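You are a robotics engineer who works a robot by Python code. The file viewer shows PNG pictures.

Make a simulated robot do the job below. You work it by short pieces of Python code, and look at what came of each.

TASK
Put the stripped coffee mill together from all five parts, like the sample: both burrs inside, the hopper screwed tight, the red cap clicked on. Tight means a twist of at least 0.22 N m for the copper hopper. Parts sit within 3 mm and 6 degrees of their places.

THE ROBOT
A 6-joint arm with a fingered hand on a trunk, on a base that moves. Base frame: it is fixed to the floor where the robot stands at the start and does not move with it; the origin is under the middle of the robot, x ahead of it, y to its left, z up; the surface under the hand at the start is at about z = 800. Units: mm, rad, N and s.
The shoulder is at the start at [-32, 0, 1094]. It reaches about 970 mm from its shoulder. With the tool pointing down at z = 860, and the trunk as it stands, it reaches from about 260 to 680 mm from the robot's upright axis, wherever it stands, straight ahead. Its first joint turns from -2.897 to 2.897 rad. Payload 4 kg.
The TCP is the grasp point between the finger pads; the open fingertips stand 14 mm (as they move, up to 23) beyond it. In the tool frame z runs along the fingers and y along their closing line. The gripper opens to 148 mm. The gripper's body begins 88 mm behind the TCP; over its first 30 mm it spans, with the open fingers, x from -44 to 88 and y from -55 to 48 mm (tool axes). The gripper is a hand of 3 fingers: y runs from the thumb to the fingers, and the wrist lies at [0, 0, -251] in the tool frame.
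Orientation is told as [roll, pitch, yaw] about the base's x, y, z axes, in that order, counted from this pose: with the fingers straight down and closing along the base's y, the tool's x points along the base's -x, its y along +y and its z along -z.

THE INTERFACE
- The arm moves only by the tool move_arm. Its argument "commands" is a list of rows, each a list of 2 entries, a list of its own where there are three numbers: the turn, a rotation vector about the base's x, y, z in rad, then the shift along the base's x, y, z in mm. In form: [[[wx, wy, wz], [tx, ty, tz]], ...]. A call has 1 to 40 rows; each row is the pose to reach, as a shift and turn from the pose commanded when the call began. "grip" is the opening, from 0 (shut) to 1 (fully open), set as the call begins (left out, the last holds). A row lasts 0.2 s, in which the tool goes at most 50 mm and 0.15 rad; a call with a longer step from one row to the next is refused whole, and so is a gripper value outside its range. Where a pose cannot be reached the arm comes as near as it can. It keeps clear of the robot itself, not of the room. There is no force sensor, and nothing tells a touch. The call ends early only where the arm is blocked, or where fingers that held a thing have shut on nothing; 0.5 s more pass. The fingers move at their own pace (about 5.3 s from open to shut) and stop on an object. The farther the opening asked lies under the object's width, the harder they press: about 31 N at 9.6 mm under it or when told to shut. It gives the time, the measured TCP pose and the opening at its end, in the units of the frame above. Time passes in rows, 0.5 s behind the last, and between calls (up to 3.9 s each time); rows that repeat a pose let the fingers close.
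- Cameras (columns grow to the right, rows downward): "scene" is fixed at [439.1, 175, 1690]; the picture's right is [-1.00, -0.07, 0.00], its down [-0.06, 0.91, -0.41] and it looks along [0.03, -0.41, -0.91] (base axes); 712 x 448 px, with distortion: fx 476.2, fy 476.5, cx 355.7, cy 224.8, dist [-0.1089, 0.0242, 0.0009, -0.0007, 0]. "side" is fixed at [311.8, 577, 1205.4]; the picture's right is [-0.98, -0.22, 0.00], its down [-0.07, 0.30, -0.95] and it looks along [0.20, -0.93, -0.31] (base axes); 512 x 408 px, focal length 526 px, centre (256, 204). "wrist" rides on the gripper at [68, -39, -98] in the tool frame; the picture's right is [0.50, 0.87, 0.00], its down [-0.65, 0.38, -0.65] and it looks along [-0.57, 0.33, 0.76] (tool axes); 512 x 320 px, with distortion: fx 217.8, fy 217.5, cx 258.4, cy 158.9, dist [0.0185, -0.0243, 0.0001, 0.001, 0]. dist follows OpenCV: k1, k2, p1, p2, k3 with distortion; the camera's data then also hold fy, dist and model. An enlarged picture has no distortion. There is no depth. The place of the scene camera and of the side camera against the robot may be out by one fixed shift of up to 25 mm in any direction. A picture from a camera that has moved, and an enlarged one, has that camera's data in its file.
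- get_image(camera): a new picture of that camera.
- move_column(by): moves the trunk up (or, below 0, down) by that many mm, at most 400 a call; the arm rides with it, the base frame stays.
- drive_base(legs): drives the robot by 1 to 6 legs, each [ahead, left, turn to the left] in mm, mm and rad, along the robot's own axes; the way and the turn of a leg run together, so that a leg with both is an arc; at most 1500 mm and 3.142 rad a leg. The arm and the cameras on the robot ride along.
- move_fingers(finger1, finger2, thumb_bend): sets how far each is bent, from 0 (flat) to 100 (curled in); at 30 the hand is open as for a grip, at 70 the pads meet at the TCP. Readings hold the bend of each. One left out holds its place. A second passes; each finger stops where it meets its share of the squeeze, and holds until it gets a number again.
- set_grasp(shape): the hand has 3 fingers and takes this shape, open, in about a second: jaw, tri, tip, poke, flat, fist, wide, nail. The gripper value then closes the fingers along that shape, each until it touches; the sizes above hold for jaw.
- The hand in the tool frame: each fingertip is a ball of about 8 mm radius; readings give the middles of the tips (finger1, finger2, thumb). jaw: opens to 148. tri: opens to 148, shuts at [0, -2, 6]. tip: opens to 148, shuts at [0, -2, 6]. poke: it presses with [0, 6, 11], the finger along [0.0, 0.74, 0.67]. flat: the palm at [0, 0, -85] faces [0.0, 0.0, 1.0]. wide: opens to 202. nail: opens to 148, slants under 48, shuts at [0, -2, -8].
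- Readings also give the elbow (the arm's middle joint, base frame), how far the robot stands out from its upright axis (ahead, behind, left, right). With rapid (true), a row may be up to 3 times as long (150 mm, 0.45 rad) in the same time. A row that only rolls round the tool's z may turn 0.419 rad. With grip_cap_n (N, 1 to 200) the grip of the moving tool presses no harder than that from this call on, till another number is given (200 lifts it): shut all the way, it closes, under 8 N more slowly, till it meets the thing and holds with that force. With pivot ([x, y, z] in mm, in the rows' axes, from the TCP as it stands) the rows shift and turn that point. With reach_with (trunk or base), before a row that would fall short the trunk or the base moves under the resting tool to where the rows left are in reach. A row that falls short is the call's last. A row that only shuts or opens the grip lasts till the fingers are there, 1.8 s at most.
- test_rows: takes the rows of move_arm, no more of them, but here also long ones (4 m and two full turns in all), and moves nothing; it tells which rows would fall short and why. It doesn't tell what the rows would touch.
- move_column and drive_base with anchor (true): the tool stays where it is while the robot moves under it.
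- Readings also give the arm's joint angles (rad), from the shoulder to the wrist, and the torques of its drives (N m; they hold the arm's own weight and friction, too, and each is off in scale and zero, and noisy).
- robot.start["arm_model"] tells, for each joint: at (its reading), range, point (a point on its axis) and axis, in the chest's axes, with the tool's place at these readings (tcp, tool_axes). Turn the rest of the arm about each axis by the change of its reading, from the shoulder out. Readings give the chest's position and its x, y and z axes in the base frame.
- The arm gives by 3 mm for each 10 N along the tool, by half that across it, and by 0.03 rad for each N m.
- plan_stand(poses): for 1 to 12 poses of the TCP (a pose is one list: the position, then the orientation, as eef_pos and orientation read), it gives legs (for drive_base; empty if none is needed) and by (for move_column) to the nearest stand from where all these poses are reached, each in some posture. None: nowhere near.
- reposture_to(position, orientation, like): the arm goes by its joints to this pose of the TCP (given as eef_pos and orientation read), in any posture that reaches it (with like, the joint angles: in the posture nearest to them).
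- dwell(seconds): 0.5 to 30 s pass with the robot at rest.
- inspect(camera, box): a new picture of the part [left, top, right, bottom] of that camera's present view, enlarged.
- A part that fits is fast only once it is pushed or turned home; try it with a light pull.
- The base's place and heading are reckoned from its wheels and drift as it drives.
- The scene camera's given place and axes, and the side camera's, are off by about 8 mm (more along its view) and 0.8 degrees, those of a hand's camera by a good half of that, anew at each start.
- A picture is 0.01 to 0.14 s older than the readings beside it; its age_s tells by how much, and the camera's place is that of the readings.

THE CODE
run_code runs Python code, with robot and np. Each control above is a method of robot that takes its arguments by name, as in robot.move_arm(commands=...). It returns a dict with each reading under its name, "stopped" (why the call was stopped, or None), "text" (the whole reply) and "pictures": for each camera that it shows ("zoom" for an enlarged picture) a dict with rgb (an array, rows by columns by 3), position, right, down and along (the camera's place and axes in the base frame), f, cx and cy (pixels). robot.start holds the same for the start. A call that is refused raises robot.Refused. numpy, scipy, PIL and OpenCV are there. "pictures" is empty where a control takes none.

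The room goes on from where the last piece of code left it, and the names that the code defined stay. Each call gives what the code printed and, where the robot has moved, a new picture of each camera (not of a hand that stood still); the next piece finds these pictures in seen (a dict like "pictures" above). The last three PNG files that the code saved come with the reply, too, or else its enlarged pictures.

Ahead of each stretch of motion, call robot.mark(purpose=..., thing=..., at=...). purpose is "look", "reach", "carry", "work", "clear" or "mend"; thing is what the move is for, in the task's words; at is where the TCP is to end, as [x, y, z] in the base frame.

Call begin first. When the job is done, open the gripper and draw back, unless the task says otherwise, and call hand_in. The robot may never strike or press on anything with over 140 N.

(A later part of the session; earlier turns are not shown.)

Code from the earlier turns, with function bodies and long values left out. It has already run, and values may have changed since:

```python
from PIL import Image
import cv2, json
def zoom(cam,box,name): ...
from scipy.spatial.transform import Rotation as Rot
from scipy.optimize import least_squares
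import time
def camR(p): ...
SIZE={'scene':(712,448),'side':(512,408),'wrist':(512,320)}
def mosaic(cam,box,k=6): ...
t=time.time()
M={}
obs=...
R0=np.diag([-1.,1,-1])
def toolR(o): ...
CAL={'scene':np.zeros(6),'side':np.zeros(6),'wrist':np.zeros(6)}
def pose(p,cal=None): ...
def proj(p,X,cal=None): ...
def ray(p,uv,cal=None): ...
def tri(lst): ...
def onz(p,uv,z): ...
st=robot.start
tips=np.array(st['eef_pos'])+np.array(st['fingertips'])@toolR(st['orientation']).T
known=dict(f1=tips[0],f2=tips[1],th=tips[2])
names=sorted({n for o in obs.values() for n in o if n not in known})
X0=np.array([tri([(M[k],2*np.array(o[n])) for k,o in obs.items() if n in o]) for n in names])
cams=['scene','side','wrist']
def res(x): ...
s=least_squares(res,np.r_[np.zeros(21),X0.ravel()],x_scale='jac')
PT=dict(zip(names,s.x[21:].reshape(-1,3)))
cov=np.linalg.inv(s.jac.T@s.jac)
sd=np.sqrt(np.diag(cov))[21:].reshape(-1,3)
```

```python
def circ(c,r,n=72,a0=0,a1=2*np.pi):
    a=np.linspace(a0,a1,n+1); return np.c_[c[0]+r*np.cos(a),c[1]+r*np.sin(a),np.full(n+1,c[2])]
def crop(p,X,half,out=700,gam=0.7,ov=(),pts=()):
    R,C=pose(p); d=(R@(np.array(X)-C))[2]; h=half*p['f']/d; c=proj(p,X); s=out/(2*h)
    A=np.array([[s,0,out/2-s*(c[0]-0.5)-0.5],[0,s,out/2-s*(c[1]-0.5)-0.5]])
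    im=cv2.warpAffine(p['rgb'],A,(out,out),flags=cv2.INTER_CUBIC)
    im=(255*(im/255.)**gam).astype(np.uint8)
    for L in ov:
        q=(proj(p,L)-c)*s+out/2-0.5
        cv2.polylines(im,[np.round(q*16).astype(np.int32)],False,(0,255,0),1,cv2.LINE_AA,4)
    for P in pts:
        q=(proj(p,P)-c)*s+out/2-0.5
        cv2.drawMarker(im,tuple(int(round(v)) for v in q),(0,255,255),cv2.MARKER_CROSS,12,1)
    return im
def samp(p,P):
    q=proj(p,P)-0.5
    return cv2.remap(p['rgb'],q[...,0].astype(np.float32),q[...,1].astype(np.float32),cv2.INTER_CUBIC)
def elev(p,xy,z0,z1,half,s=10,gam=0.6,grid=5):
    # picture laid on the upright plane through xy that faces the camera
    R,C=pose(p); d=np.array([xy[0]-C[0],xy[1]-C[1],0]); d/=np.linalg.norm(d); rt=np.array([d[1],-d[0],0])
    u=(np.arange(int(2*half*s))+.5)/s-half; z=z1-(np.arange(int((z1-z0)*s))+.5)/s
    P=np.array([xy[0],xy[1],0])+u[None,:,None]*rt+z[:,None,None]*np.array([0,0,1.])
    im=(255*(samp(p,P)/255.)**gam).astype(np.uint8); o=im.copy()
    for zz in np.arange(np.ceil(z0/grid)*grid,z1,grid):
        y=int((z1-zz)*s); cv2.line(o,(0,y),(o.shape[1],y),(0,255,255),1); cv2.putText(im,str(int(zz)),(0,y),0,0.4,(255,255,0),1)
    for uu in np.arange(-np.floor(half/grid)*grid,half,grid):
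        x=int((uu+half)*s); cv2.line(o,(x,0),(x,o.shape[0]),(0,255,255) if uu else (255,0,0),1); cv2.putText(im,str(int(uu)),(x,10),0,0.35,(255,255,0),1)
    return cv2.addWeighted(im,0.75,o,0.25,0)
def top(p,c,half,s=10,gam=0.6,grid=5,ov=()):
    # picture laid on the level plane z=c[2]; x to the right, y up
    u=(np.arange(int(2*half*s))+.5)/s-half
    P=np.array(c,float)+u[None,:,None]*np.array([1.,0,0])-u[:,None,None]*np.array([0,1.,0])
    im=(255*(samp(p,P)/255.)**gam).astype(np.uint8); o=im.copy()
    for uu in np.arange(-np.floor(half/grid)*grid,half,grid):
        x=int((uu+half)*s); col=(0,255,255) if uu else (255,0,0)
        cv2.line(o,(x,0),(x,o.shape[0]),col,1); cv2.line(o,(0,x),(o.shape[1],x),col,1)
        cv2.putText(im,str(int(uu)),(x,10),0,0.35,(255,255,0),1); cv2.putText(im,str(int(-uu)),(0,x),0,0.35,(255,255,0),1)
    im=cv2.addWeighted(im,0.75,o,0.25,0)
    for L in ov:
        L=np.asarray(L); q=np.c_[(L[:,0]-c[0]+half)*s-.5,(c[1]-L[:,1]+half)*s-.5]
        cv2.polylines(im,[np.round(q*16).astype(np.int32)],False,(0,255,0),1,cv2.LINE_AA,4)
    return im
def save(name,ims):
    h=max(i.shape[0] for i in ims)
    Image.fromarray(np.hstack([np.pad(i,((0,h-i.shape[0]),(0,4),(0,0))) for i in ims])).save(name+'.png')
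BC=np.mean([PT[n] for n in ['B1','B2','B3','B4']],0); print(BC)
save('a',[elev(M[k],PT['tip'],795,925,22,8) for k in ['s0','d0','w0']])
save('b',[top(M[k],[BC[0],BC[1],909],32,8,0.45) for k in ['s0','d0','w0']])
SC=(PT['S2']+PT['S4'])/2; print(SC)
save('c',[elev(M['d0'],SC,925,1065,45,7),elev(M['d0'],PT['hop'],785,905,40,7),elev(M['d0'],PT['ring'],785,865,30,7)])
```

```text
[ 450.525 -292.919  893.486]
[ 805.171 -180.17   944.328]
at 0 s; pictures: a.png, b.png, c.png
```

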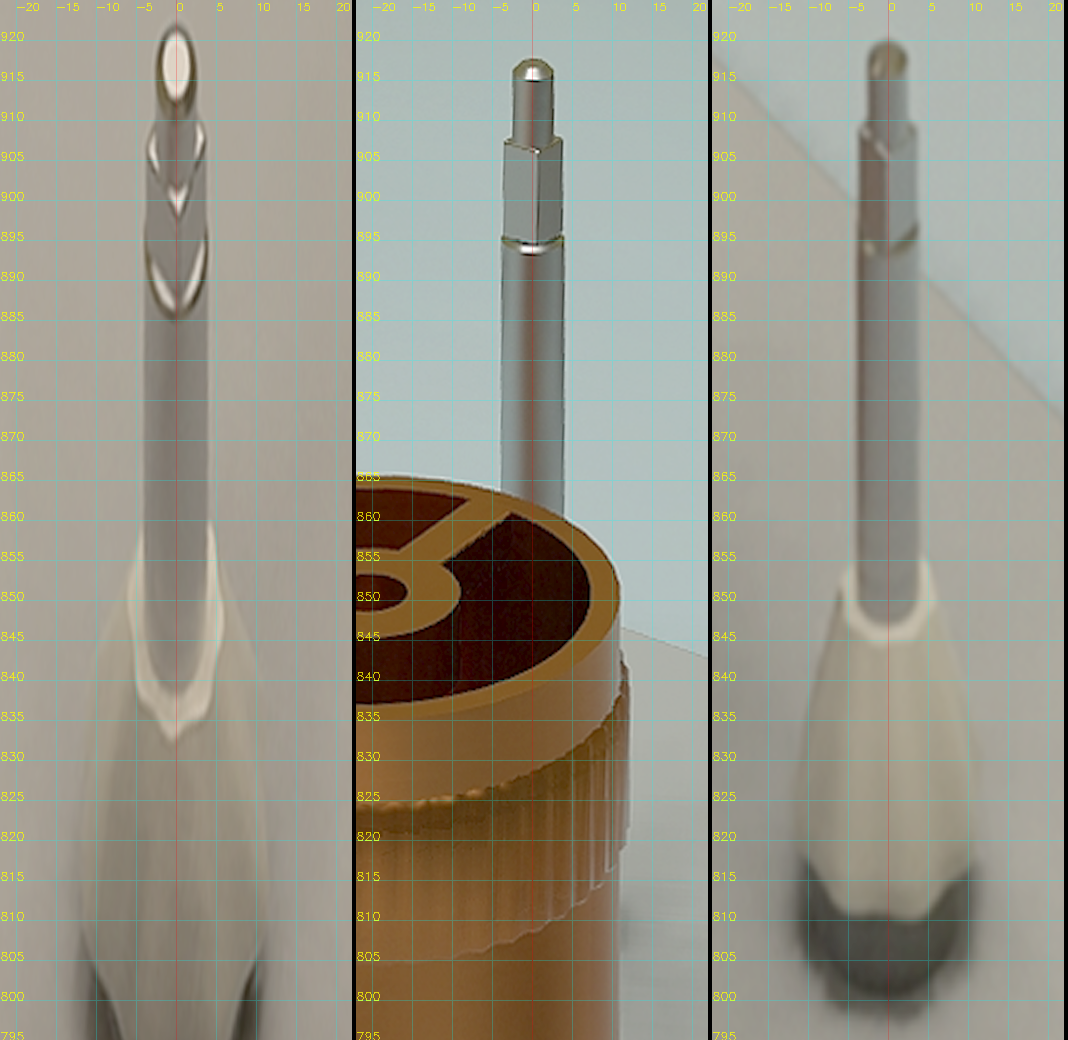

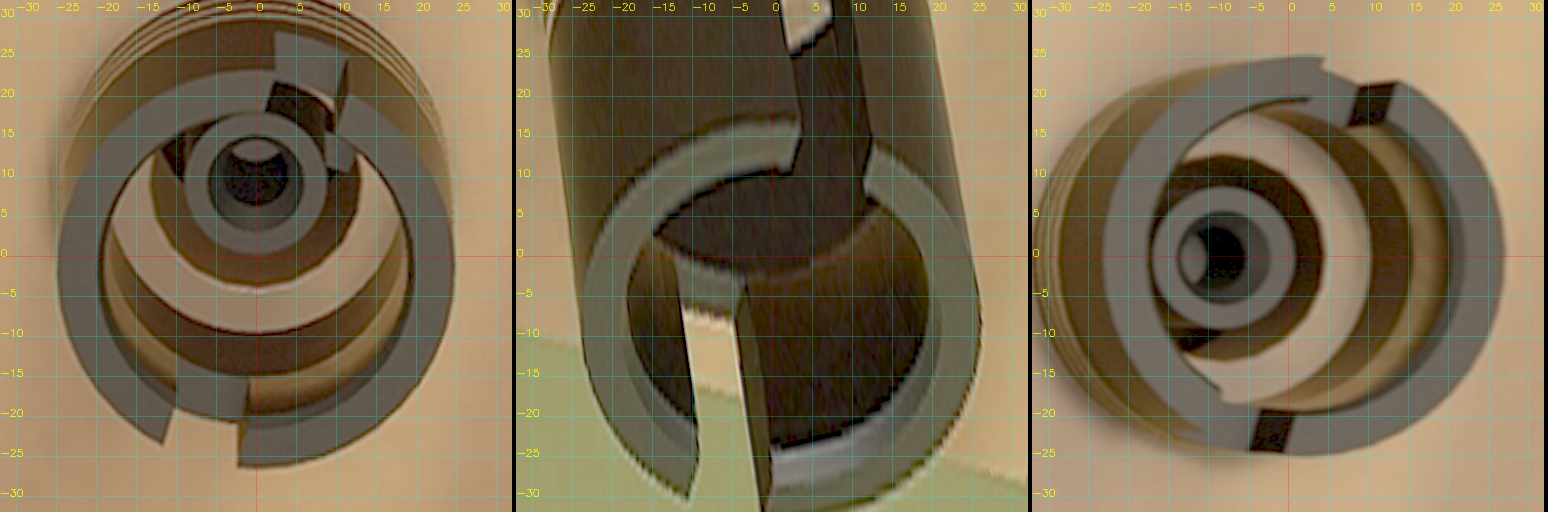

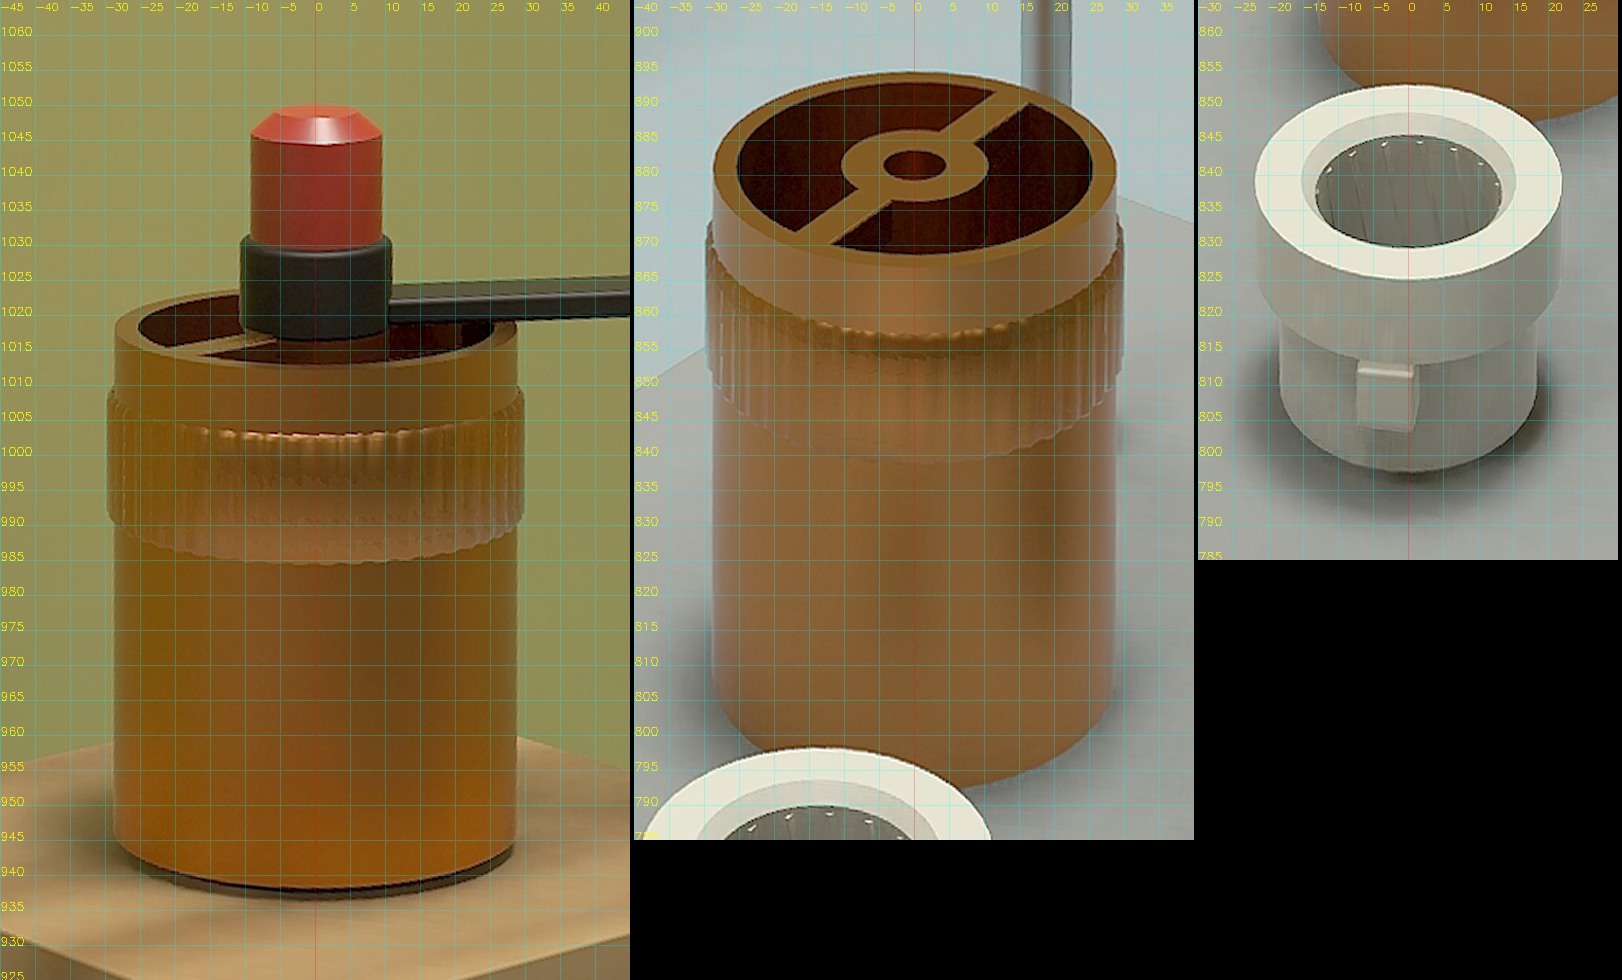

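```python
CMD={'p':np.array(st['eef_pos'],float),'e':np.array([0.,0,0])}
LOG=[]
def Re(e): return Rot.from_euler('z',e[2])
def Rcmd(e): return Rot.from_rotvec([e[0],e[1],0])*Rot.from_euler('z',e[2])   # e: tilt about base x,y and unwrapped yaw
def rows_of(ps,es):
    Ri=Rcmd(CMD['e']).inv()
    return [[[float(v) for v in (Rcmd(e)*Ri).as_rotvec()],[float(v) for v in np.array(p)-CMD['p']]] for p,e in zip(ps,es)]
def show(r):
    print('t',r['clock'],'pos',r['eef_pos'],'ori',r['orientation'],'w',r['width'],'stop',r['stopped']); print(' cmd',CMD['p'],CMD['e'],'bend',r['bend'],'tips',r['fingertips']); print(' q',r['joint angles'],'tau',r['joint torques'],'chest',r['chest position'],r['robot x, y, heading'])
def run(ps,es,**kw):
    global LAST
    r=robot.move_arm(commands=rows_of(ps,es),**kw)
    CMD['p']=np.array(ps[-1],float); CMD['e']=np.array(es[-1],float); LAST=r
    LOG.append((dict(CMD),{a:b for a,b in r.items() if a!='pictures'})); show(r)
    if r['stopped']: print(r['text'])
    return r
def plan(wps,e=None,v=40,a=12,rad=30,w=0.13,span=(0,1),vend=None,nmin=1):
    # rounded polyline, eased in and out; the turn is spread over the share 'span' of the way
    P=[CMD['p']]+[np.array(x,float) for x in wps]; e0=CMD['e']; e1=e0 if e is None else np.array(e,float)
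    D=[P[0]]
    for i in range(1,len(P)-1):
        u=P[i-1]-P[i]; x=P[i+1]-P[i]; lu,lx=np.linalg.norm(u),np.linalg.norm(x)
        rr=rad[i-1] if hasattr(rad,'__len__') else rad
        A=P[i]+u/lu*min(rr,lu*(0.9 if i==1 else 0.5)); B=P[i]+x/lx*min(rr,lx*(0.9 if i==len(P)-2 else 0.5))
        D+=[(1-t)**2*A+2*t*(1-t)*P[i]+t*t*B for t in np.linspace(0,1,20)]
    D=np.array(D+[P[-1]]); S=np.r_[0,np.cumsum(np.linalg.norm(np.diff(D,axis=0),axis=1))]; L=max(S[-1],1e-6)
    s=np.linspace(0,L,2000); f=np.clip((s/L-span[0])/(span[1]-span[0]),0,1); f=0.5*f+0.5*(3*f*f-2*f**3)
    dth=np.gradient(f,s)*np.linalg.norm(e1-e0)
    vv=np.minimum(v,w/np.maximum(dth,1e-9)); vv[0]=vv[-1]=0; ds=s[1]
    for i in range(1,len(s)): vv[i]=min(vv[i],np.sqrt(vv[i-1]**2+2*a*ds))
    for i in range(len(s)-2,-1,-1): vv[i]=min(vv[i],np.sqrt(vv[i+1]**2+2*a*ds))
    T=np.r_[0,np.cumsum(2*ds/(vv[1:]+vv[:-1]))]; n=max(nmin,int(np.ceil(T[-1]))); sk=np.interp(np.arange(1,n+1)*T[-1]/n,T,s)
    ps=np.stack([np.interp(sk,S,D[:,j]) for j in range(3)],1); ps[-1]=P[-1]
    es=e0+np.interp(sk,s,f)[:,None]*(e1-e0)
    return ps,es
tgt=[567.8,-110.1,945]
ps,es=plan([[567.8,-110.1,990],tgt],rad=60,v=36,a=8)
print(len(ps)); print(robot.test_rows(commands=rows_of(ps,es))['text'])
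robot.mark(purpose='reach',thing='cone burr',at=[567.8,-110.1,890])
r=run(ps,es,grip=0.21)
```

```text
16
every row is in reach
fingertips at the last pose, as now bent (base frame): [[497.0, -69.0, 940.0], [639.0, -69.0, 940.0], [568.0, -192.0, 940.0]]
t 3.6 pos [568.2, -110.6, 945.5] ori [0.0, 0.0, -0.001] w 31.1 stop None
 cmd [ 567.8 -110.1  945. ] [0. 0. 0.] bend [62.0, 62.0, 62.0] tips [[20.3, 11.5, 5.2], [-20.7, 12.5, 6.0], [-1.1, -23.2, 6.2]]
 q [0.188, 0.627, 0.0, 1.302, 0.033, 1.059, -1.773] tau [0.62, -23.16, 0.73, -6.52, -0.02, -0.12, 0.08] chest [-61.2, 0.4, 1098.7] [-0.8, 1.5, -0.002]
at 4 s; pictures: scene, wrist, side
```

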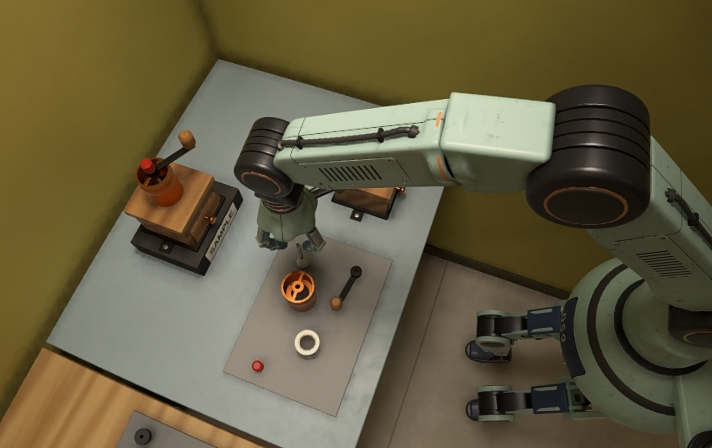

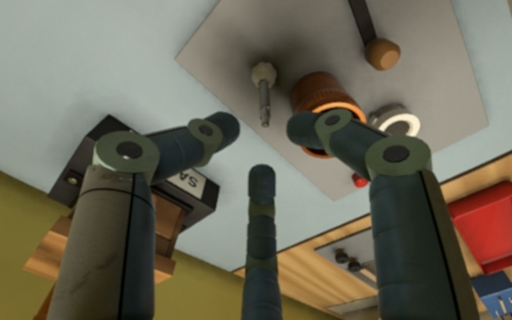

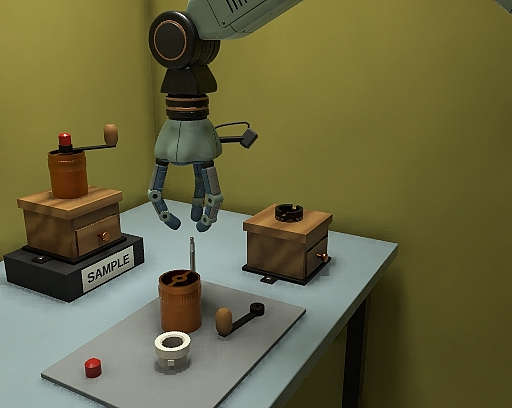

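```python
RD={'0':st,'1':LAST}
M['s1']=mosaic('scene',[235,200,350,330])
M['d1']=mosaic('side',[140,140,240,290])
M['w1']=mosaic('wrist',[40,0,500,290])
for k in ['s1','d1','w1']:
    print(k,M[k]['rgb'].shape,M[k]['position'],M[k]['along'])
    sc=2 if k=='w1' else 1
    Image.fromarray(M[k]['rgb']).resize((M[k]['rgb'].shape[1]//sc,M[k]['rgb'].shape[0]//sc)).save(k+'.png')
```

```text
s1 (788, 724, 3) [ 439.1  175.  1690. ] [ 0.029 -0.408 -0.913]
d1 (900, 602, 3) [ 311.8  577.  1205.4] [ 0.205 -0.929 -0.307]
w1 (1831, 2905, 3) [ 499.7 -149.4 1042.4] [ 0.565  0.327 -0.758]
at 4 s; pictures: s1.png, d1.png, w1.png
```

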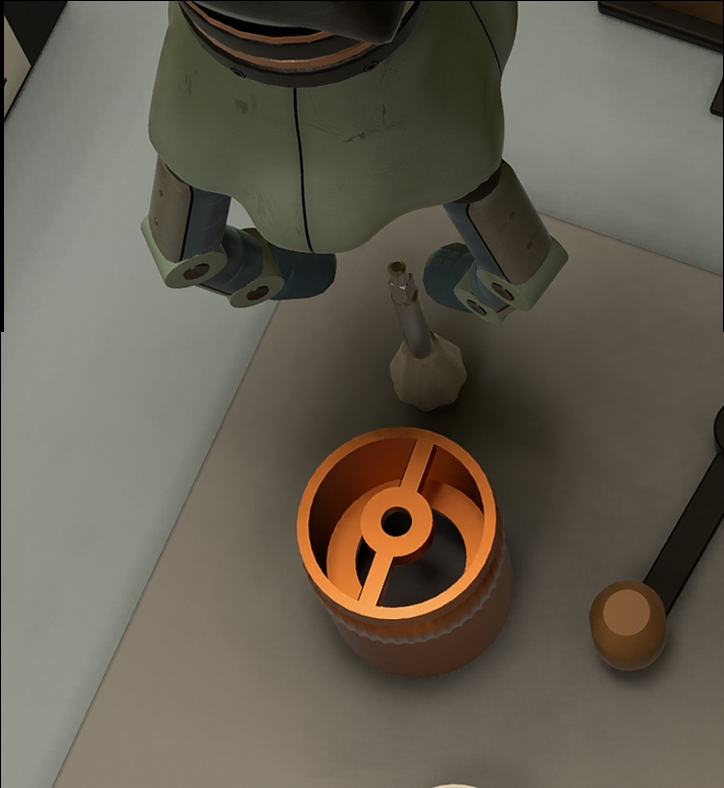

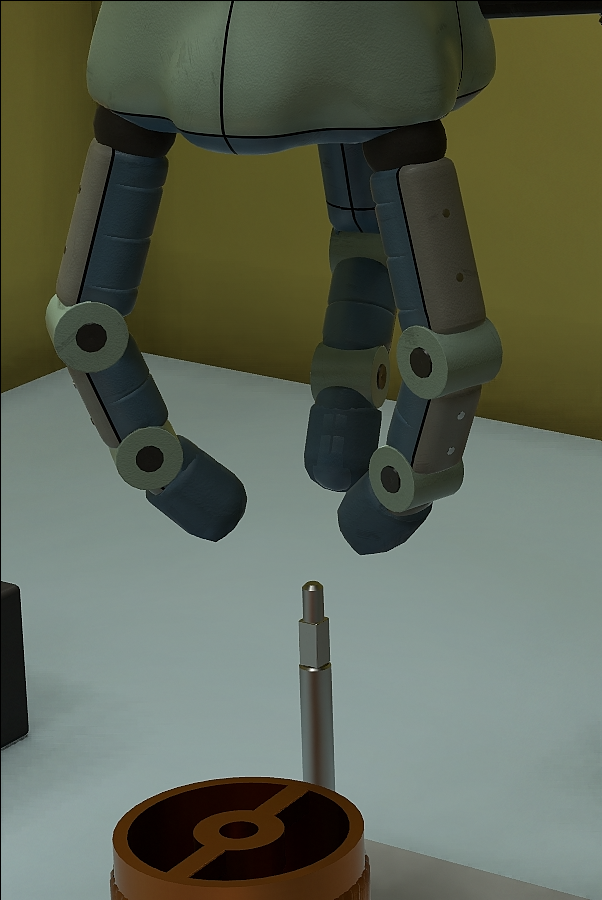

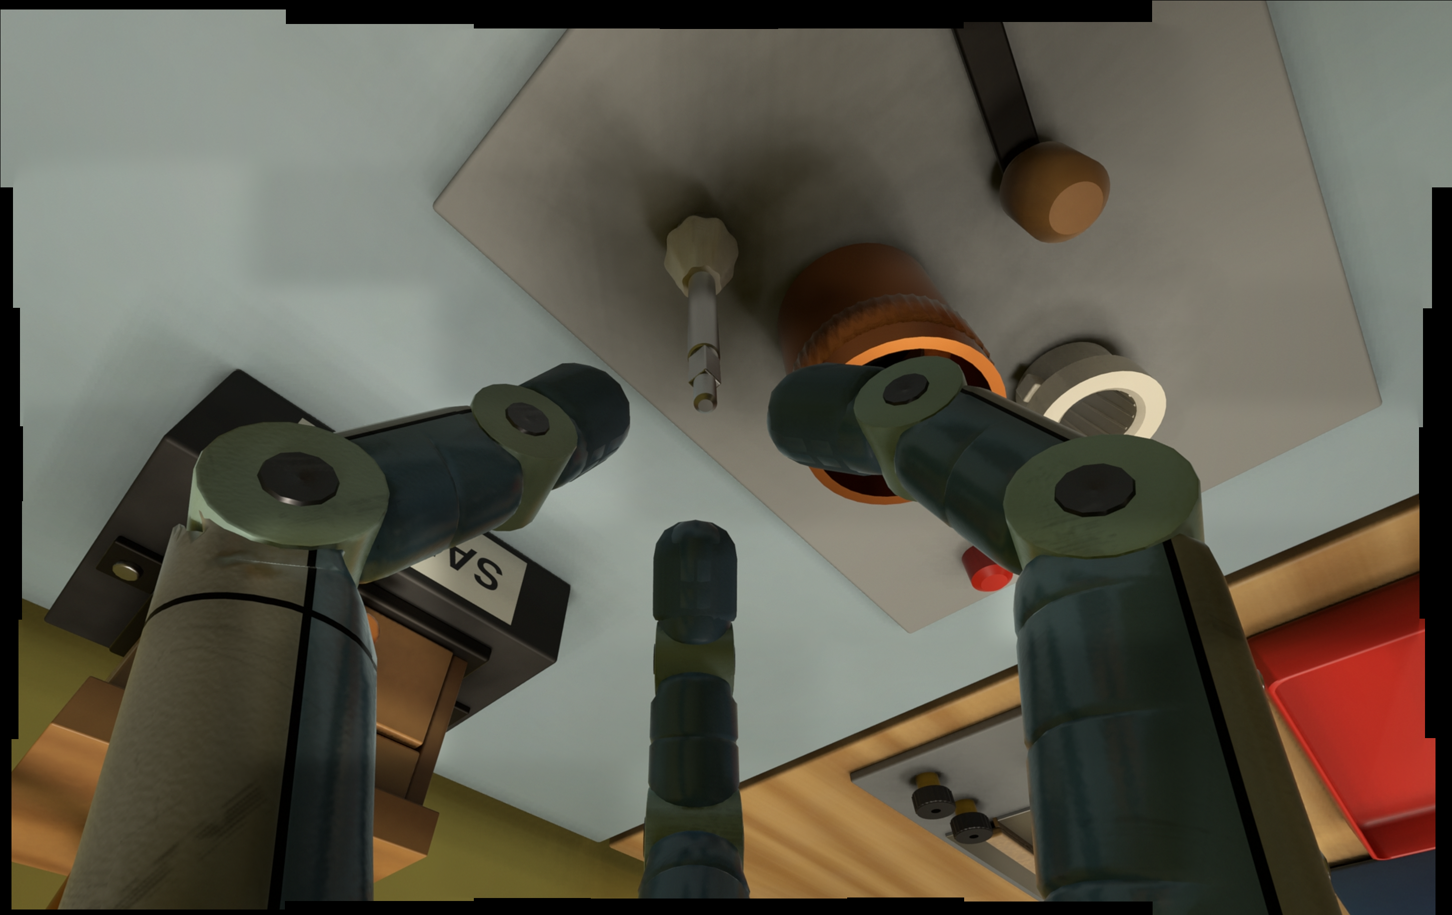

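```python
OB={k:{n:2*np.array(uv,float) for n,uv in o.items() if n not in known} for k,o in obs.items()}
def add(k,sc,**d): OB.setdefault(k,{}).update({n:sc*np.array(uv,float) for n,uv in d.items()})
add('w1',2,M1=(433,206),M3=(1382,403),M4=(910,633),tip=(705.5,403),knob=(1076,208),cap=(992,578),S3=(427,854),P2=(165,437),P3=(556,660),P1=(45,621),T4=(600,841))
add('s0',2,P2=(461,604),P3=(341,845)); add('d0',2,P2=(429,713),P3=(201,824)); add('w0',2,P2=(403,455),P3=(541,540),P1=(318,524),T4=(555,653))
add('s1',1,hop=(397,521),knob=(626.5,613),tip=(396,268)); add('d1',1,hop=(238.5,829),tip=(313,583))
# hand features: h_<finger 0,1,2>_<joint m,d,t>_<side p,n>
add('s0',2,h_1_m_n=(1114,274),h_1_d_n=(1075,333),h_0_m_p=(1379,289),h_0_d_p=(1377,351),h_1_t_n=(1049,358),h_0_t_n=(1378,377))
add('d0',2,h_1_m_n=(1063.5,52.5),h_1_d_n=(1036.5,124),h_0_m_p=(1299.5,53),h_0_d_p=(1316,126.5),h_1_t_n=(1018,169),h_0_t_n=(1328,175),h_2_t_n=(1166,163))
add('w0',2,h_2_d_p=(97,160),h_0_d_n=(1150,171.5))
add('s1',1,h_1_m_n=(196,270),h_1_d_n=(257,293),h_0_m_p=(503,290),h_0_d_p=(477,308))
add('d1',1,h_1_m_n=(91.5,338),h_1_d_n=(149,459),h_0_m_p=(421,362),h_0_d_p=(390.5,480),h_2_d_p=(381,376),h_1_t_n=(213,506),h_0_t_n=(372,519),h_2_t_n=(339,458))
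add('w1',2,h_2_m_p=(298,478),h_2_d_p=(527,418.5),h_0_m_n=(1095,489.5),h_0_d_n=(907,388.5))
WR=camR(dict(right=[0.5,0.866,0],down=[-0.655,0.378,-0.654],along=[-0.566,0.327,0.757])); WP=np.array([68,-39,-97.5])
rv=lambda v:Rot.from_rotvec(v).as_matrix()
HP={}   # true hand poses by state
def hand(s,d=None):
    d=HP.get(s,np.zeros(6)) if d is None else d
    return rv(d[:3])@toolR(RD[s]['orientation']),np.array(RD[s]['eef_pos'])+d[3:]
for k in M: M[k]['st']=k[1:]
FIX={c:(camR(st['pictures'][c]),np.array(st['pictures'][c]['position'])) for c in ['scene','side']}
def pose(p,cal=None):
    cal=cal or CAL; c=cal[p['cam']]
    if p['cam']=='wrist':
        Rt,t=hand(p['st'],cal.get('H'+p['st'])); return rv(c[:3])@WR@Rt.T,t+Rt@(WP+c[3:])
    R,C=FIX[p['cam']]; return rv(c[:3])@R,C+R.T@c[3:]
def hfeat(n,g,w,s):
    _,f,j,sd=n.split('_'); a=np.radians(30+120*int(f)); er=np.array([np.cos(a),np.sin(a),0]); et=np.array([-np.sin(a),np.cos(a),0]); ez=np.array([0,0,1.])
    if j=='t': return (er*(8+RD[s]['width']/2)+6*ez)[None]
    i=0 if j=='m' else 1; c=er*g[2*i]+ez*g[2*i+1]+et*w[i]*(1 if sd=='p' else -1)
    t=np.linspace(0,2*np.pi,36,endpoint=False)[:,None]; return c+3.3*(np.cos(t)*er+np.sin(t)*ez)
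def BA():
    global PT,G,WW
    sts=sorted({k[1:] for k in OB}); names=sorted({n for o in OB.values() for n in o if n[:2]!='h_'})
    X0=np.array([tri([(M[k],o[n]) for k,o in OB.items() if n in o]) for n in names]); ns=len(sts)
    def res(x,lab=None):
        cal={c:x[6*i:6*i+6] for i,c in enumerate(cams)}; sh=x[18:21]; w=x[21:23]; H=x[23:23+10*ns].reshape(-1,10); X=dict(zip(names,x[23+10*ns:].reshape(-1,3)));r=[]
        for s,h in zip(sts,H): cal['H'+s]=h[:6]; r+=list(h[:3]/0.002)+list(h[3:6]/0.5)
        for k,o in OB.items():
            s=k[1:]; h=H[sts.index(s)]; Rt,t=hand(s,h[:6]); R,C=pose(M[k],cal); p=M[k]
            for n,uv in o.items():
                P=hfeat(n,h[6:],w,s)@Rt.T+t if n[:2]=='h_' else X[n][None]
                q=(P-C)@R.T; q=p['f']*q[:,:2]/q[:,2:]+[p['cx'],p['cy']]; e=(q.min(0)+q.max(0))/2-uv
                sg=4 if '_t_' in n else (4 if n[:2]=='h_' and k[0]=='w' else (2.5 if n[0] in 'PTMS' else 1.2))
                r+=list(e/sg)
                if lab is not None and np.abs(e).max()>1.5*sg: lab.append((k,n,e.round(1)))
        for c in cams:
            if c=='wrist': r+=list(cal[c][:3]/0.005)+list(cal[c][3:]/3)
            else: r+=list(cal[c][:3]/0.009)+list((cal[c][3:]-FIX[c][0]@sh)/np.array([5,5,9]))
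        r+=list(sh/12)
        for g in (['B1','B2','B3','B4'],['M1','M2','M3','M4'],['T1','T2','T4'],['S2','S3','S4'],['P1','P2','P3']):
            z=np.array([X[n][2] for n in g]); r+=list((z-z.mean())/0.2)
        return np.array(r)
    g0=lambda s:[0]*6+([40,-38,28,-8] if RD[s]['width']<100 else [68,-48,77,-15])
    s_=least_squares(res,np.r_[CAL['scene'],CAL['side'],np.zeros(9),10,9,np.ravel([g0(s) for s in sts]),X0.ravel()],x_scale='jac',loss='soft_l1')
    x=s_.x; lab=[]; res(x,lab); print(s_.cost,len(s_.fun),lab)
    for i,c in enumerate(cams): CAL[c]=x[6*i:6*i+6].copy()
    WW=x[21:23]; G={}
    for s,h in zip(sts,x[23:23+10*ns].reshape(-1,10)): HP[s]=h[:6].copy(); G[s]=h[6:].copy(); print(s,h,hand(s)[1])
    PT=dict(zip(names,x[23+10*ns:].reshape(-1,3))); print(CAL,WW)
    sd=np.sqrt(np.diag(np.linalg.pinv(s_.jac.T@s_.jac)))[23+10*ns:].reshape(-1,3)
    for n,e in zip(names,sd): print(n,PT[n].round(1),e.round(1))
BA()
BC=np.mean([PT[n] for n in ['B1','B2','B3','B4']],0); print(BC)
save('a',[elev(M[k],PT['tip'],795,925,18,7) for k in ['s0','d1','w0','w1']])
```

```text
95.65559350225888 274 [('s0', 'P3', array([-8.1, -0.5])), ('d0', 'cap', array([0.2, 2.3])), ('w0', 'cap', array([-0.2,  2.2])), ('w0', 'knob', array([ 0.7, -2. ])), ('w0', 'S2', array([-7. , -1.7])), ('w0', 'T4', array([-6.9, -1.1])), ('w1', 'cap', array([-0.2,  4.5])), ('w1', 'h_2_m_p', array([27. ,  5.8])), ('w1', 'h_2_d_p', array([-66.5, -67.4])), ('s1', 'h_0_d_p', array([-0.1, -2.3])), ('d1', 'h_2_d_p', array([ 5.4, 11.5]))]
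0 [ -0.     -0.001  -0.001   0.038  -0.119  -0.189  66.258 -47.818  77.682 -15.869] [ 300.338 -257.719 1179.611]
1 [ -0.001  -0.      0.001  -0.047   0.108   0.192  51.735 -41.181  39.339  -9.484] [ 568.153 -110.492  945.692]
{'scene': array([ 0.008, -0.001, -0.003, -7.854,  9.718,  1.844]), 'side': array([ 0.001,  0.001,  0.007, -6.119,  0.805, -3.515]), 'wrist': array([-0.004,  0.001,  0.011, -3.31 , -0.462,  3.518])} [8.675 7.76 ]
B1 [ 490.3 -365.   893.7] [0.8 0.8 0.8]
B2 [ 377.2 -330.8  893.9] [0.7 0.8 0.8]
B3 [ 410.5 -218.2  893.7] [0.5 0.6 0.8]
B4 [ 524.1 -251.1  893.7] [0.6 0.7 0.8]
M1 [ 604.5 -191.   808.2] [0.8 0.8 1.1]
M2 [ 395.7 -129.4  808.2] [0.7 1.  1.1]
M3 [482.5 163.9 808.3] [0.8 1.2 1.1]
M4 [691.1 103.4 808.2] [0.9 1.  1.1]
P1 [ 851.9 -283.8  851.1] [1.9 1.2 1. ]
P2 [ 709.8 -242.5  851.1] [1.  0.9 1. ]
P3 [758.3 -73.1 851.1] [1.1 0.9 1. ]
S2 [ 731.2 -217.3  943.8] [1.  1.2 0.9]
S3 [ 764.9 -104.9  943.7] [1.  0.8 0.9]
S4 [ 879.1 -139.1  943.7] [1.3 1.3 1. ]
T1 [ 838.3 -622.8  801.2] [2.1 2.6 1.7]
T2 [ 250.1 -447.5  801.2] [1.2 2.1 1.7]
T4 [1046.2   82.7  801.2] [4.7 2.7 1.7]
cap [627.5  89.7 826.4] [0.8 0.9 1.2]
hop [563.5 -43.1 881.4] [0.6 0.7 0.9]
hub [464.9 -98.3 821.2] [0.6 0.7 0.9]
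knob [496.9 -29.6 847.1] [0.5 0.7 0.9]
ring [541.7  45.  839.4] [0.6 0.8 1. ]
scap [ 805.1 -179.3 1047.6] [0.9 0.9 0.9]
sknob [ 750.6 -231.5 1056.3] [0.8 0.9 0.9]
tip [ 567.1 -108.4  916.8] [0.5 0.5 0.8]
[ 450.529 -291.287  893.767]
at 4 s; pictures: a.png
```

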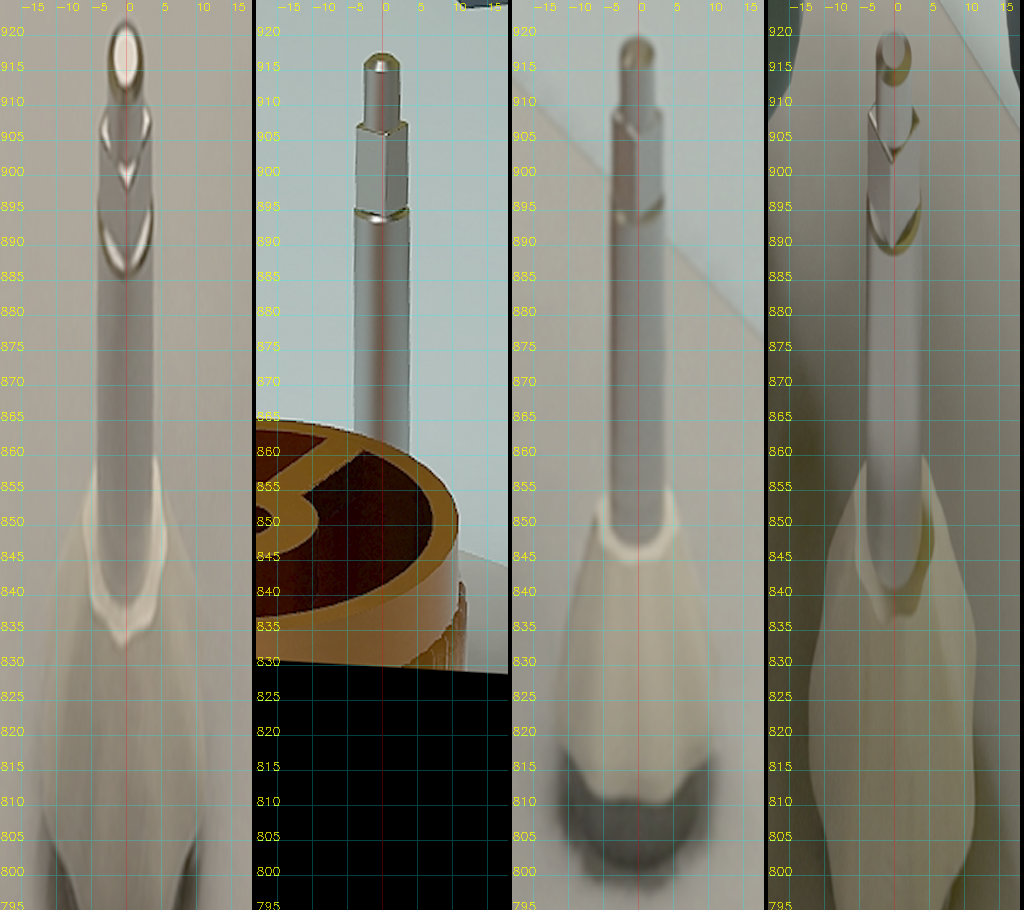

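```python
for k in OB:
    for n in list(OB[k]):
        if n.startswith('h_2_m') or n.startswith('h_2_d'): del OB[k][n]
del OB['w1']['cap']
BA()
BC=np.mean([PT[n] for n in ['B1','B2','B3','B4']],0); print(BC)
def ballov(p,c,r):
    R,C=pose(p); d=c-C; d/=np.linalg.norm(d); a=np.cross(d,[0,0,1]); a/=np.linalg.norm(a); b=np.cross(d,a); t=np.linspace(0,2*np.pi,60)[:,None]
    return c+r*(np.cos(t)*a+np.sin(t)*b)
def tipsw(s):
    Rt,t=hand(s); return [hfeat('h_%d_t_n'%i,None,None,s)[0]@Rt.T+t for i in range(3)]
save('a',[crop(M[k],hand('1')[1]-[0,0,8],42,520,0.6,ov=[ballov(M[k],c,8) for c in tipsw('1')]) for k in ['s1','d1','w1']])
```

```text
36.97040735828854 264 [('s0', 'P3', array([-8.2, -0.8])), ('w0', 'cap', array([0.1, 3.6])), ('w0', 'knob', array([ 0.7, -2. ])), ('w0', 'S2', array([-6.8, -1.7])), ('w0', 'T4', array([-7. , -1.6]))]
0 [  0.001  -0.001  -0.002   0.087  -0.103  -0.096  66.13  -47.551  77.578 -15.68 ] [ 300.387 -257.703 1179.704]
1 [ -0.001  -0.      0.001  -0.095   0.091   0.099  51.409 -41.248  39.339  -9.542] [ 568.105 -110.509  945.599]
{'scene': array([ 0.007,  0.   , -0.002, -7.182, 10.472,  2.199]), 'side': array([ 0.001,  0.002,  0.007, -5.533,  1.102, -3.014]), 'wrist': array([-0.005,  0.001,  0.012, -3.578, -0.967,  2.905])} [8.448 7.764]
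B1 [ 490.8 -365.7  893.7] [0.8 0.8 0.8]
B2 [ 377.6 -331.6  893.9] [0.7 0.8 0.8]
B3 [ 410.7 -218.8  893.7] [0.6 0.7 0.8]
B4 [ 524.4 -251.6  893.7] [0.7 0.7 0.8]
M1 [ 604.8 -191.8  808.1] [0.9 0.9 1.1]
M2 [ 395.9 -130.1  808.1] [0.7 1.1 1. ]
M3 [482.3 163.3 808.2] [0.9 1.2 1.1]
M4 [691.1 103.  808.1] [1. 1. 1.]
P1 [ 852.4 -284.4  851.2] [2.  1.3 1. ]
P2 [ 710.2 -243.2  851.2] [1.1 1.  1. ]
P3 [758.5 -73.6 851.2] [1.2 1.  1. ]
S2 [ 731.4 -217.6  943.9] [1.  1.3 0.9]
S3 [ 765.  -105.3  943.8] [1.  0.9 0.9]
S4 [ 879.2 -139.3  943.8] [1.3 1.3 0.9]
T1 [ 839.3 -624.   801.1] [2.2 2.7 1.7]
T2 [ 250.5 -448.4  801.1] [1.3 2.2 1.7]
T4 [1045.2   82.1  801.1] [4.9 2.9 1.7]
cap [627.5  89.5 827. ] [0.8 0.9 1. ]
hop [563.6 -43.5 881.5] [0.6 0.7 0.8]
hub [465.1 -98.9 821.1] [0.6 0.8 0.9]
knob [496.8 -30.1 847.1] [0.5 0.7 0.8]
ring [541.8  44.5 839.4] [0.7 0.8 0.9]
scap [ 805.1 -179.4 1047.8] [0.9 1.  0.9]
sknob [ 750.7 -231.6 1056.5] [0.8 1.  0.9]
tip [ 567.3 -108.9  916.8] [0.5 0.6 0.7]
[ 450.859 -291.951  893.741]
at 4 s; pictures: a.png
```

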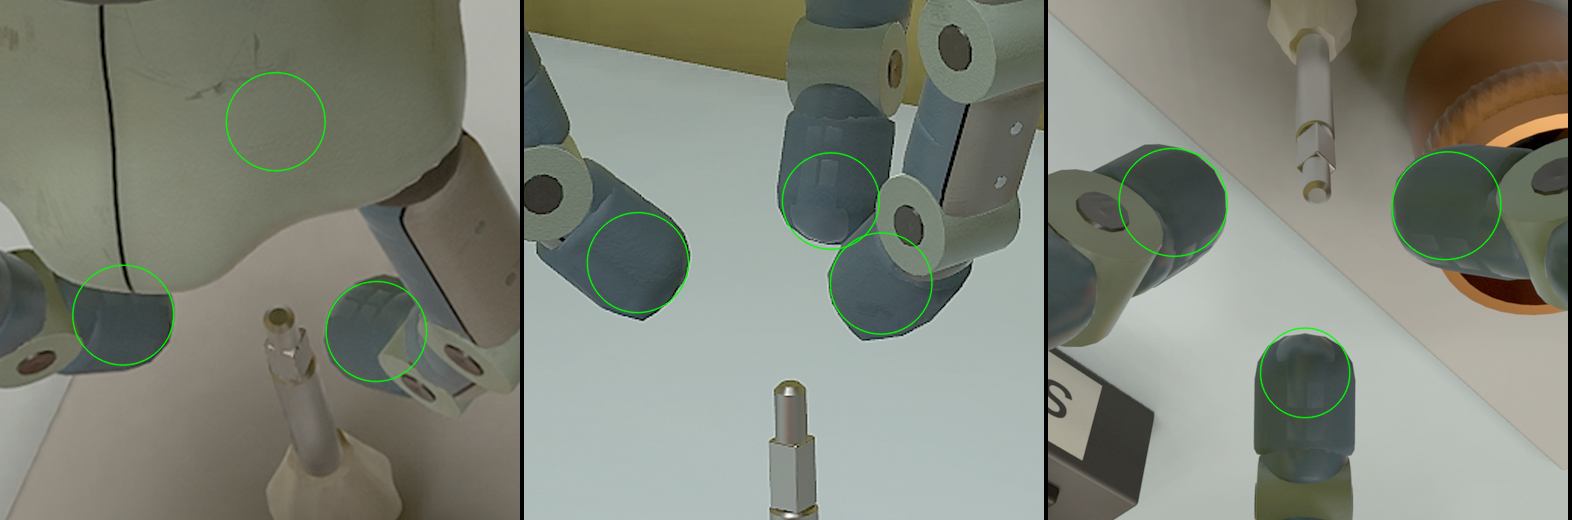

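```python
robot.mark(purpose='reach',thing='cone burr',at=[567.2,-108.7,890])
ps,es=plan([[567.0,-108.5,925],[567.0,-108.5,889.5]],v=16,a=8,rad=12)
r=run(ps,es,grip=0.13)
r=run([CMD['p']],[CMD['e']],grip=0.0,grip_cap_n=22)
def shot(s,**b):
    RD[s]=LAST
    for c,box in b.items():
        k=c+s; M[k]=mosaic(dict(s='scene',d='side',w='wrist')[c],box); M[k]['st']=s
def pix(cam,X,s=None):
    # place of X in the plain (distorted) picture
    p=dict(st['pictures'][cam]); p['cam']=cam; p['st']=s; R,C=pose(p); q=R@(np.array(X,float)-C); x,y=q[:2]/q[2]
    k=p.get('dist',np.zeros(5)); r2=x*x+y*y; g=1+k[0]*r2+k[1]*r2*r2
    return np.array([p['f']*x*g+p['cx'],p['f']*y*g+p['cy']])
def boxof(cam,Xs,m,s=None):
    q=np.array([pix(cam,X,s) for X in Xs]); W,H=SIZE[cam]
    return [max(0,q[:,0].min()-m),max(0,q[:,1].min()-m),min(W,q[:,0].max()+m),min(H,q[:,1].max()+m)]
shot('2',s=[260,215,345,290],d=[150,190,235,290],w=[170,60,360,200])
save('a',[elev(M[k],PT['tip'],805,925,28,7) for k in ['s2','d2','w2']])
```

```text
t 5.1 pos [567.4, -109.1, 890.4] ori [0.0, 0.0, -0.001] w 19.1 stop None
 cmd [ 567.  -108.5  889.5] [0. 0. 0.] bend [65.0, 64.0, 65.0] tips [[15.1, 9.3, 6.0], [-15.8, 9.1, 6.6], [0.0, -18.2, 6.0]]
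 q [0.183, 0.695, 0.0, 1.347, 0.035, 0.946, -1.773] tau [0.74, -23.71, 0.67, -6.18, -0.07, -0.14, 0.11] chest [-61.2, 0.4, 1098.7] [-0.8, 1.5, -0.002]
t 6.5 pos [567.3, -109.2, 890.6] ori [0.0, 0.0, -0.001] w 4.2 stop None
 cmd [ 567.  -108.5  889.5] [0. 0. 0.] bend [70.0, 70.0, 69.0] tips [[8.2, 3.4, 5.6], [-7.6, 4.2, 4.3], [-0.1, -8.4, 5.2]]
 q [0.183, 0.695, 0.0, 1.347, 0.035, 0.944, -1.773] tau [0.81, -23.54, 0.71, -6.43, -0.06, -0.05, 0.08] chest [-61.2, 0.4, 1098.7] [-0.8, 1.5, -0.002]
Traceback (most recent call last):
  File "code13", line 18, in <module>
    shot('2',s=[260,215,345,290],d=[150,190,235,290],w=[170,60,360,200])
    ~~~~^^^^^^^^^^^^^^^^^^^^^^^^^^^^^^^^^^^^^^^^^^^^^^^^^^^^^^^^^^^^^^^^
TypeError: shot() got multiple values for argument 's'
at 7 s; pictures: scene, wrist, side
```

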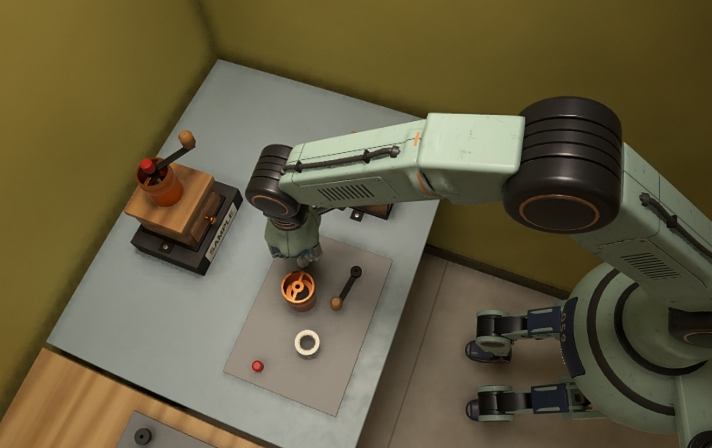

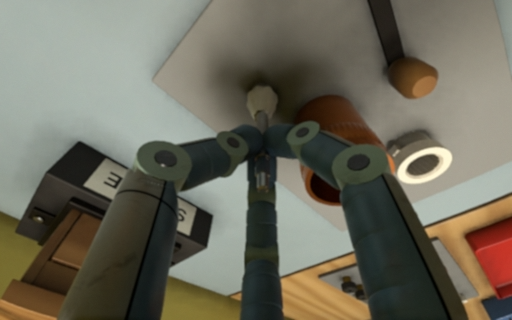

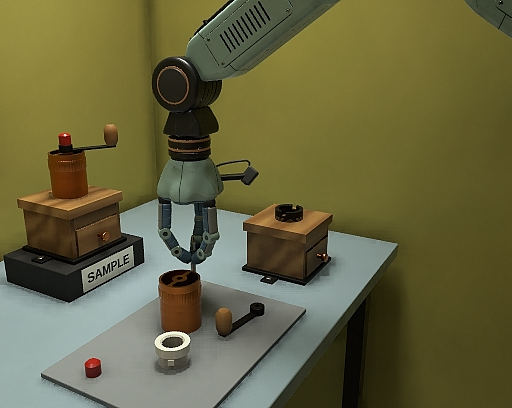

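```python
def shot(n,**b):
    RD[n]=LAST
    for c,box in b.items():
        k=c+n; M[k]=mosaic(dict(s='scene',d='side',w='wrist')[c],box); M[k]['st']=n
shot('2',s=[260,215,345,290],d=[150,190,235,290],w=[170,60,360,200])
save('a',[elev(M[k],PT['tip'],805,925,28,7) for k in ['s2','d2','w2']])
save('b',[crop(M[k],[567.3,-109,885],40,700,0.6) for k in ['d2','w2']])
```

```text
at 7 s; pictures: a.png, b.png
```

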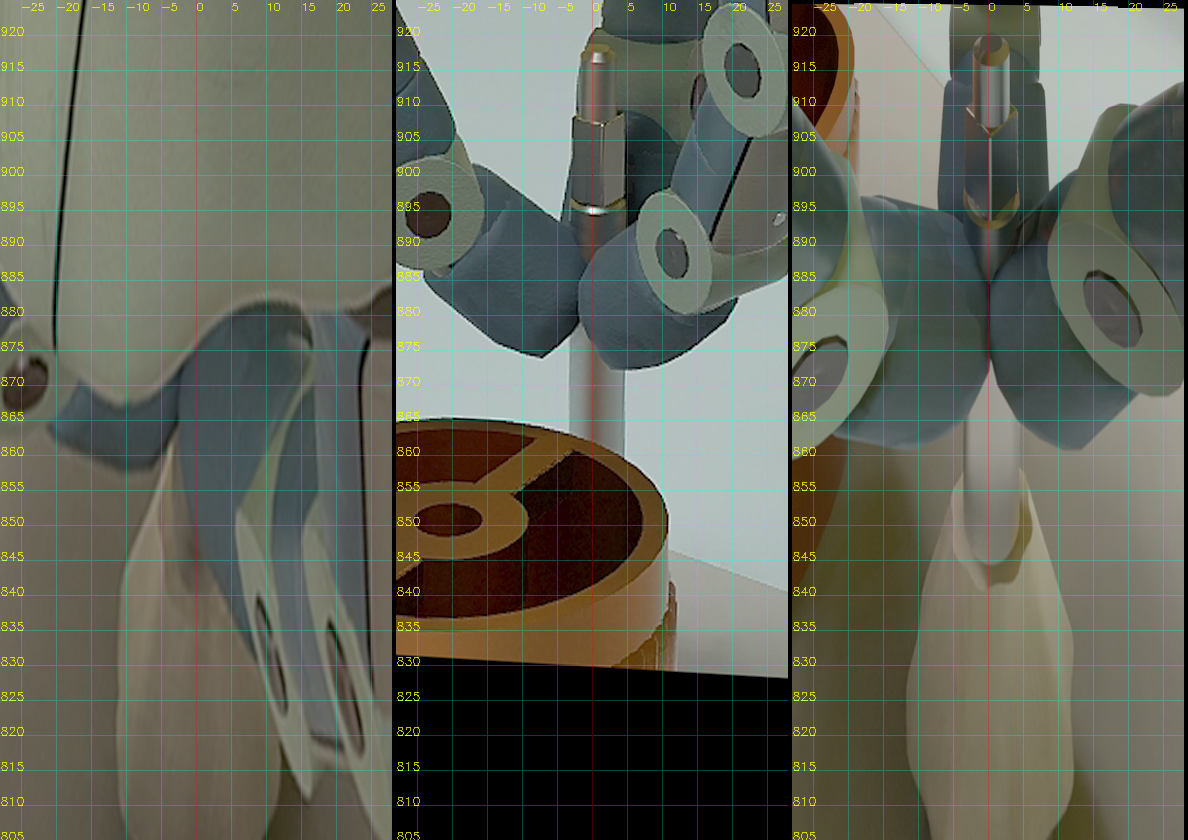

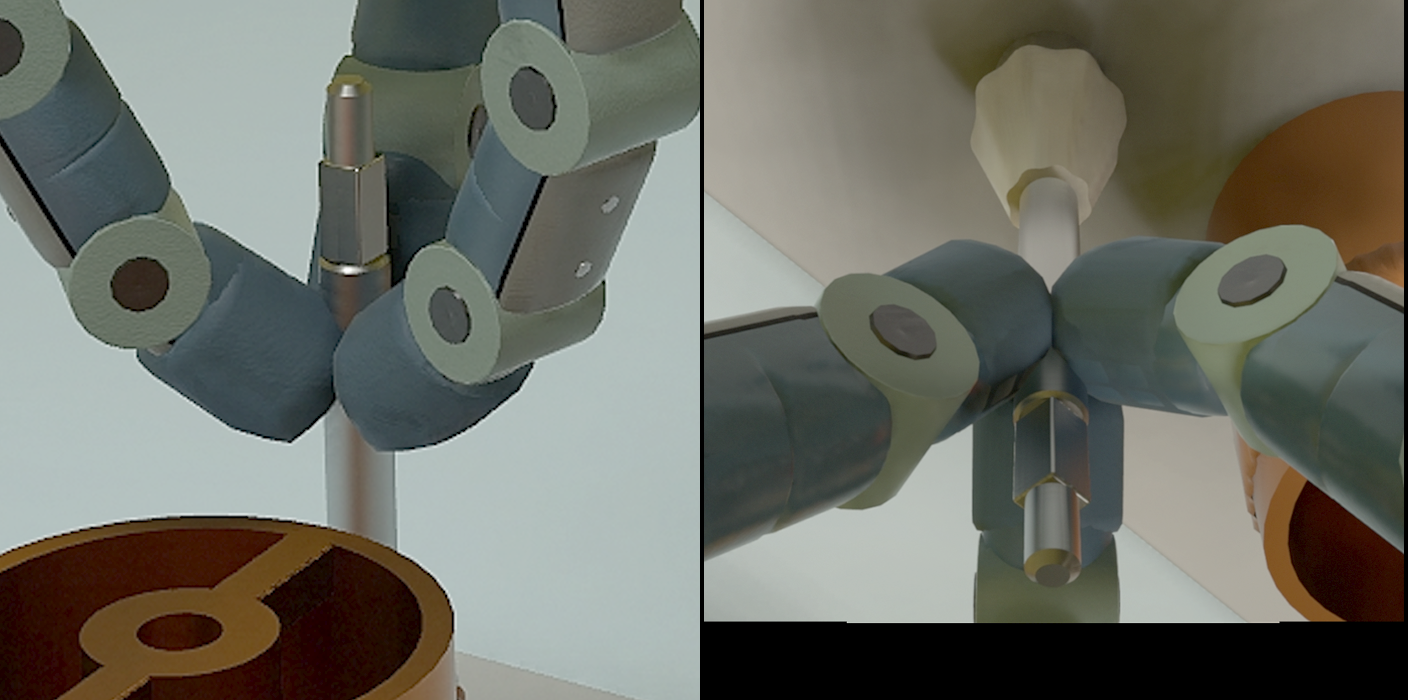

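```python
robot.mark(purpose='carry',thing='cone burr',at=[450.9,-292,964])
ps,es=plan([[567.0,-108.5,1022],[450.7,-291.6,1022],[450.7,-291.6,998]],e=[0,0,np.radians(-30)],v=28,a=5,rad=[105,20],span=(0.12,0.92))
print(len(ps)); r=run(ps,es)
RD['3']=LAST
Xs=[[BC[0],BC[1],z] for z in (885,1030)]
shot('3',s=[325,120,415,205],d=boxof('side',Xs+[PT['B3'],PT['B4'],PT['B2']],12),w=[90,0,430,200])
save('a',[elev(M[k],BC,885,1030,28,7) for k in ['s3','d3','w3']])
Image.fromarray(M['w3']['rgb']).resize((M['w3']['rgb'].shape[1]//2,M['w3']['rgb'].shape[0]//2)).save('b.png')
```

```text
18
t 10.6 pos [452.6, -291.9, 996.7] ori [-0.003, 0.003, -0.522] w 4.3 stop None
 cmd [ 450.7 -291.6  998. ] [ 0.     0.    -0.524] bend [70.0, 70.0, 69.0] tips [[8.2, 3.4, 5.6], [-7.6, 4.2, 4.3], [-0.1, -8.4, 5.2]]
 q [0.572, 0.468, 0.0, 1.47, 0.094, 1.075, -1.662] tau [1.72, -20.83, 0.59, -6.74, -0.06, -0.14, 0.05] chest [-61.2, 0.4, 1098.7] [-0.8, 1.5, -0.002]
at 11 s; pictures: scene, wrist, side, a.png, b.png
```

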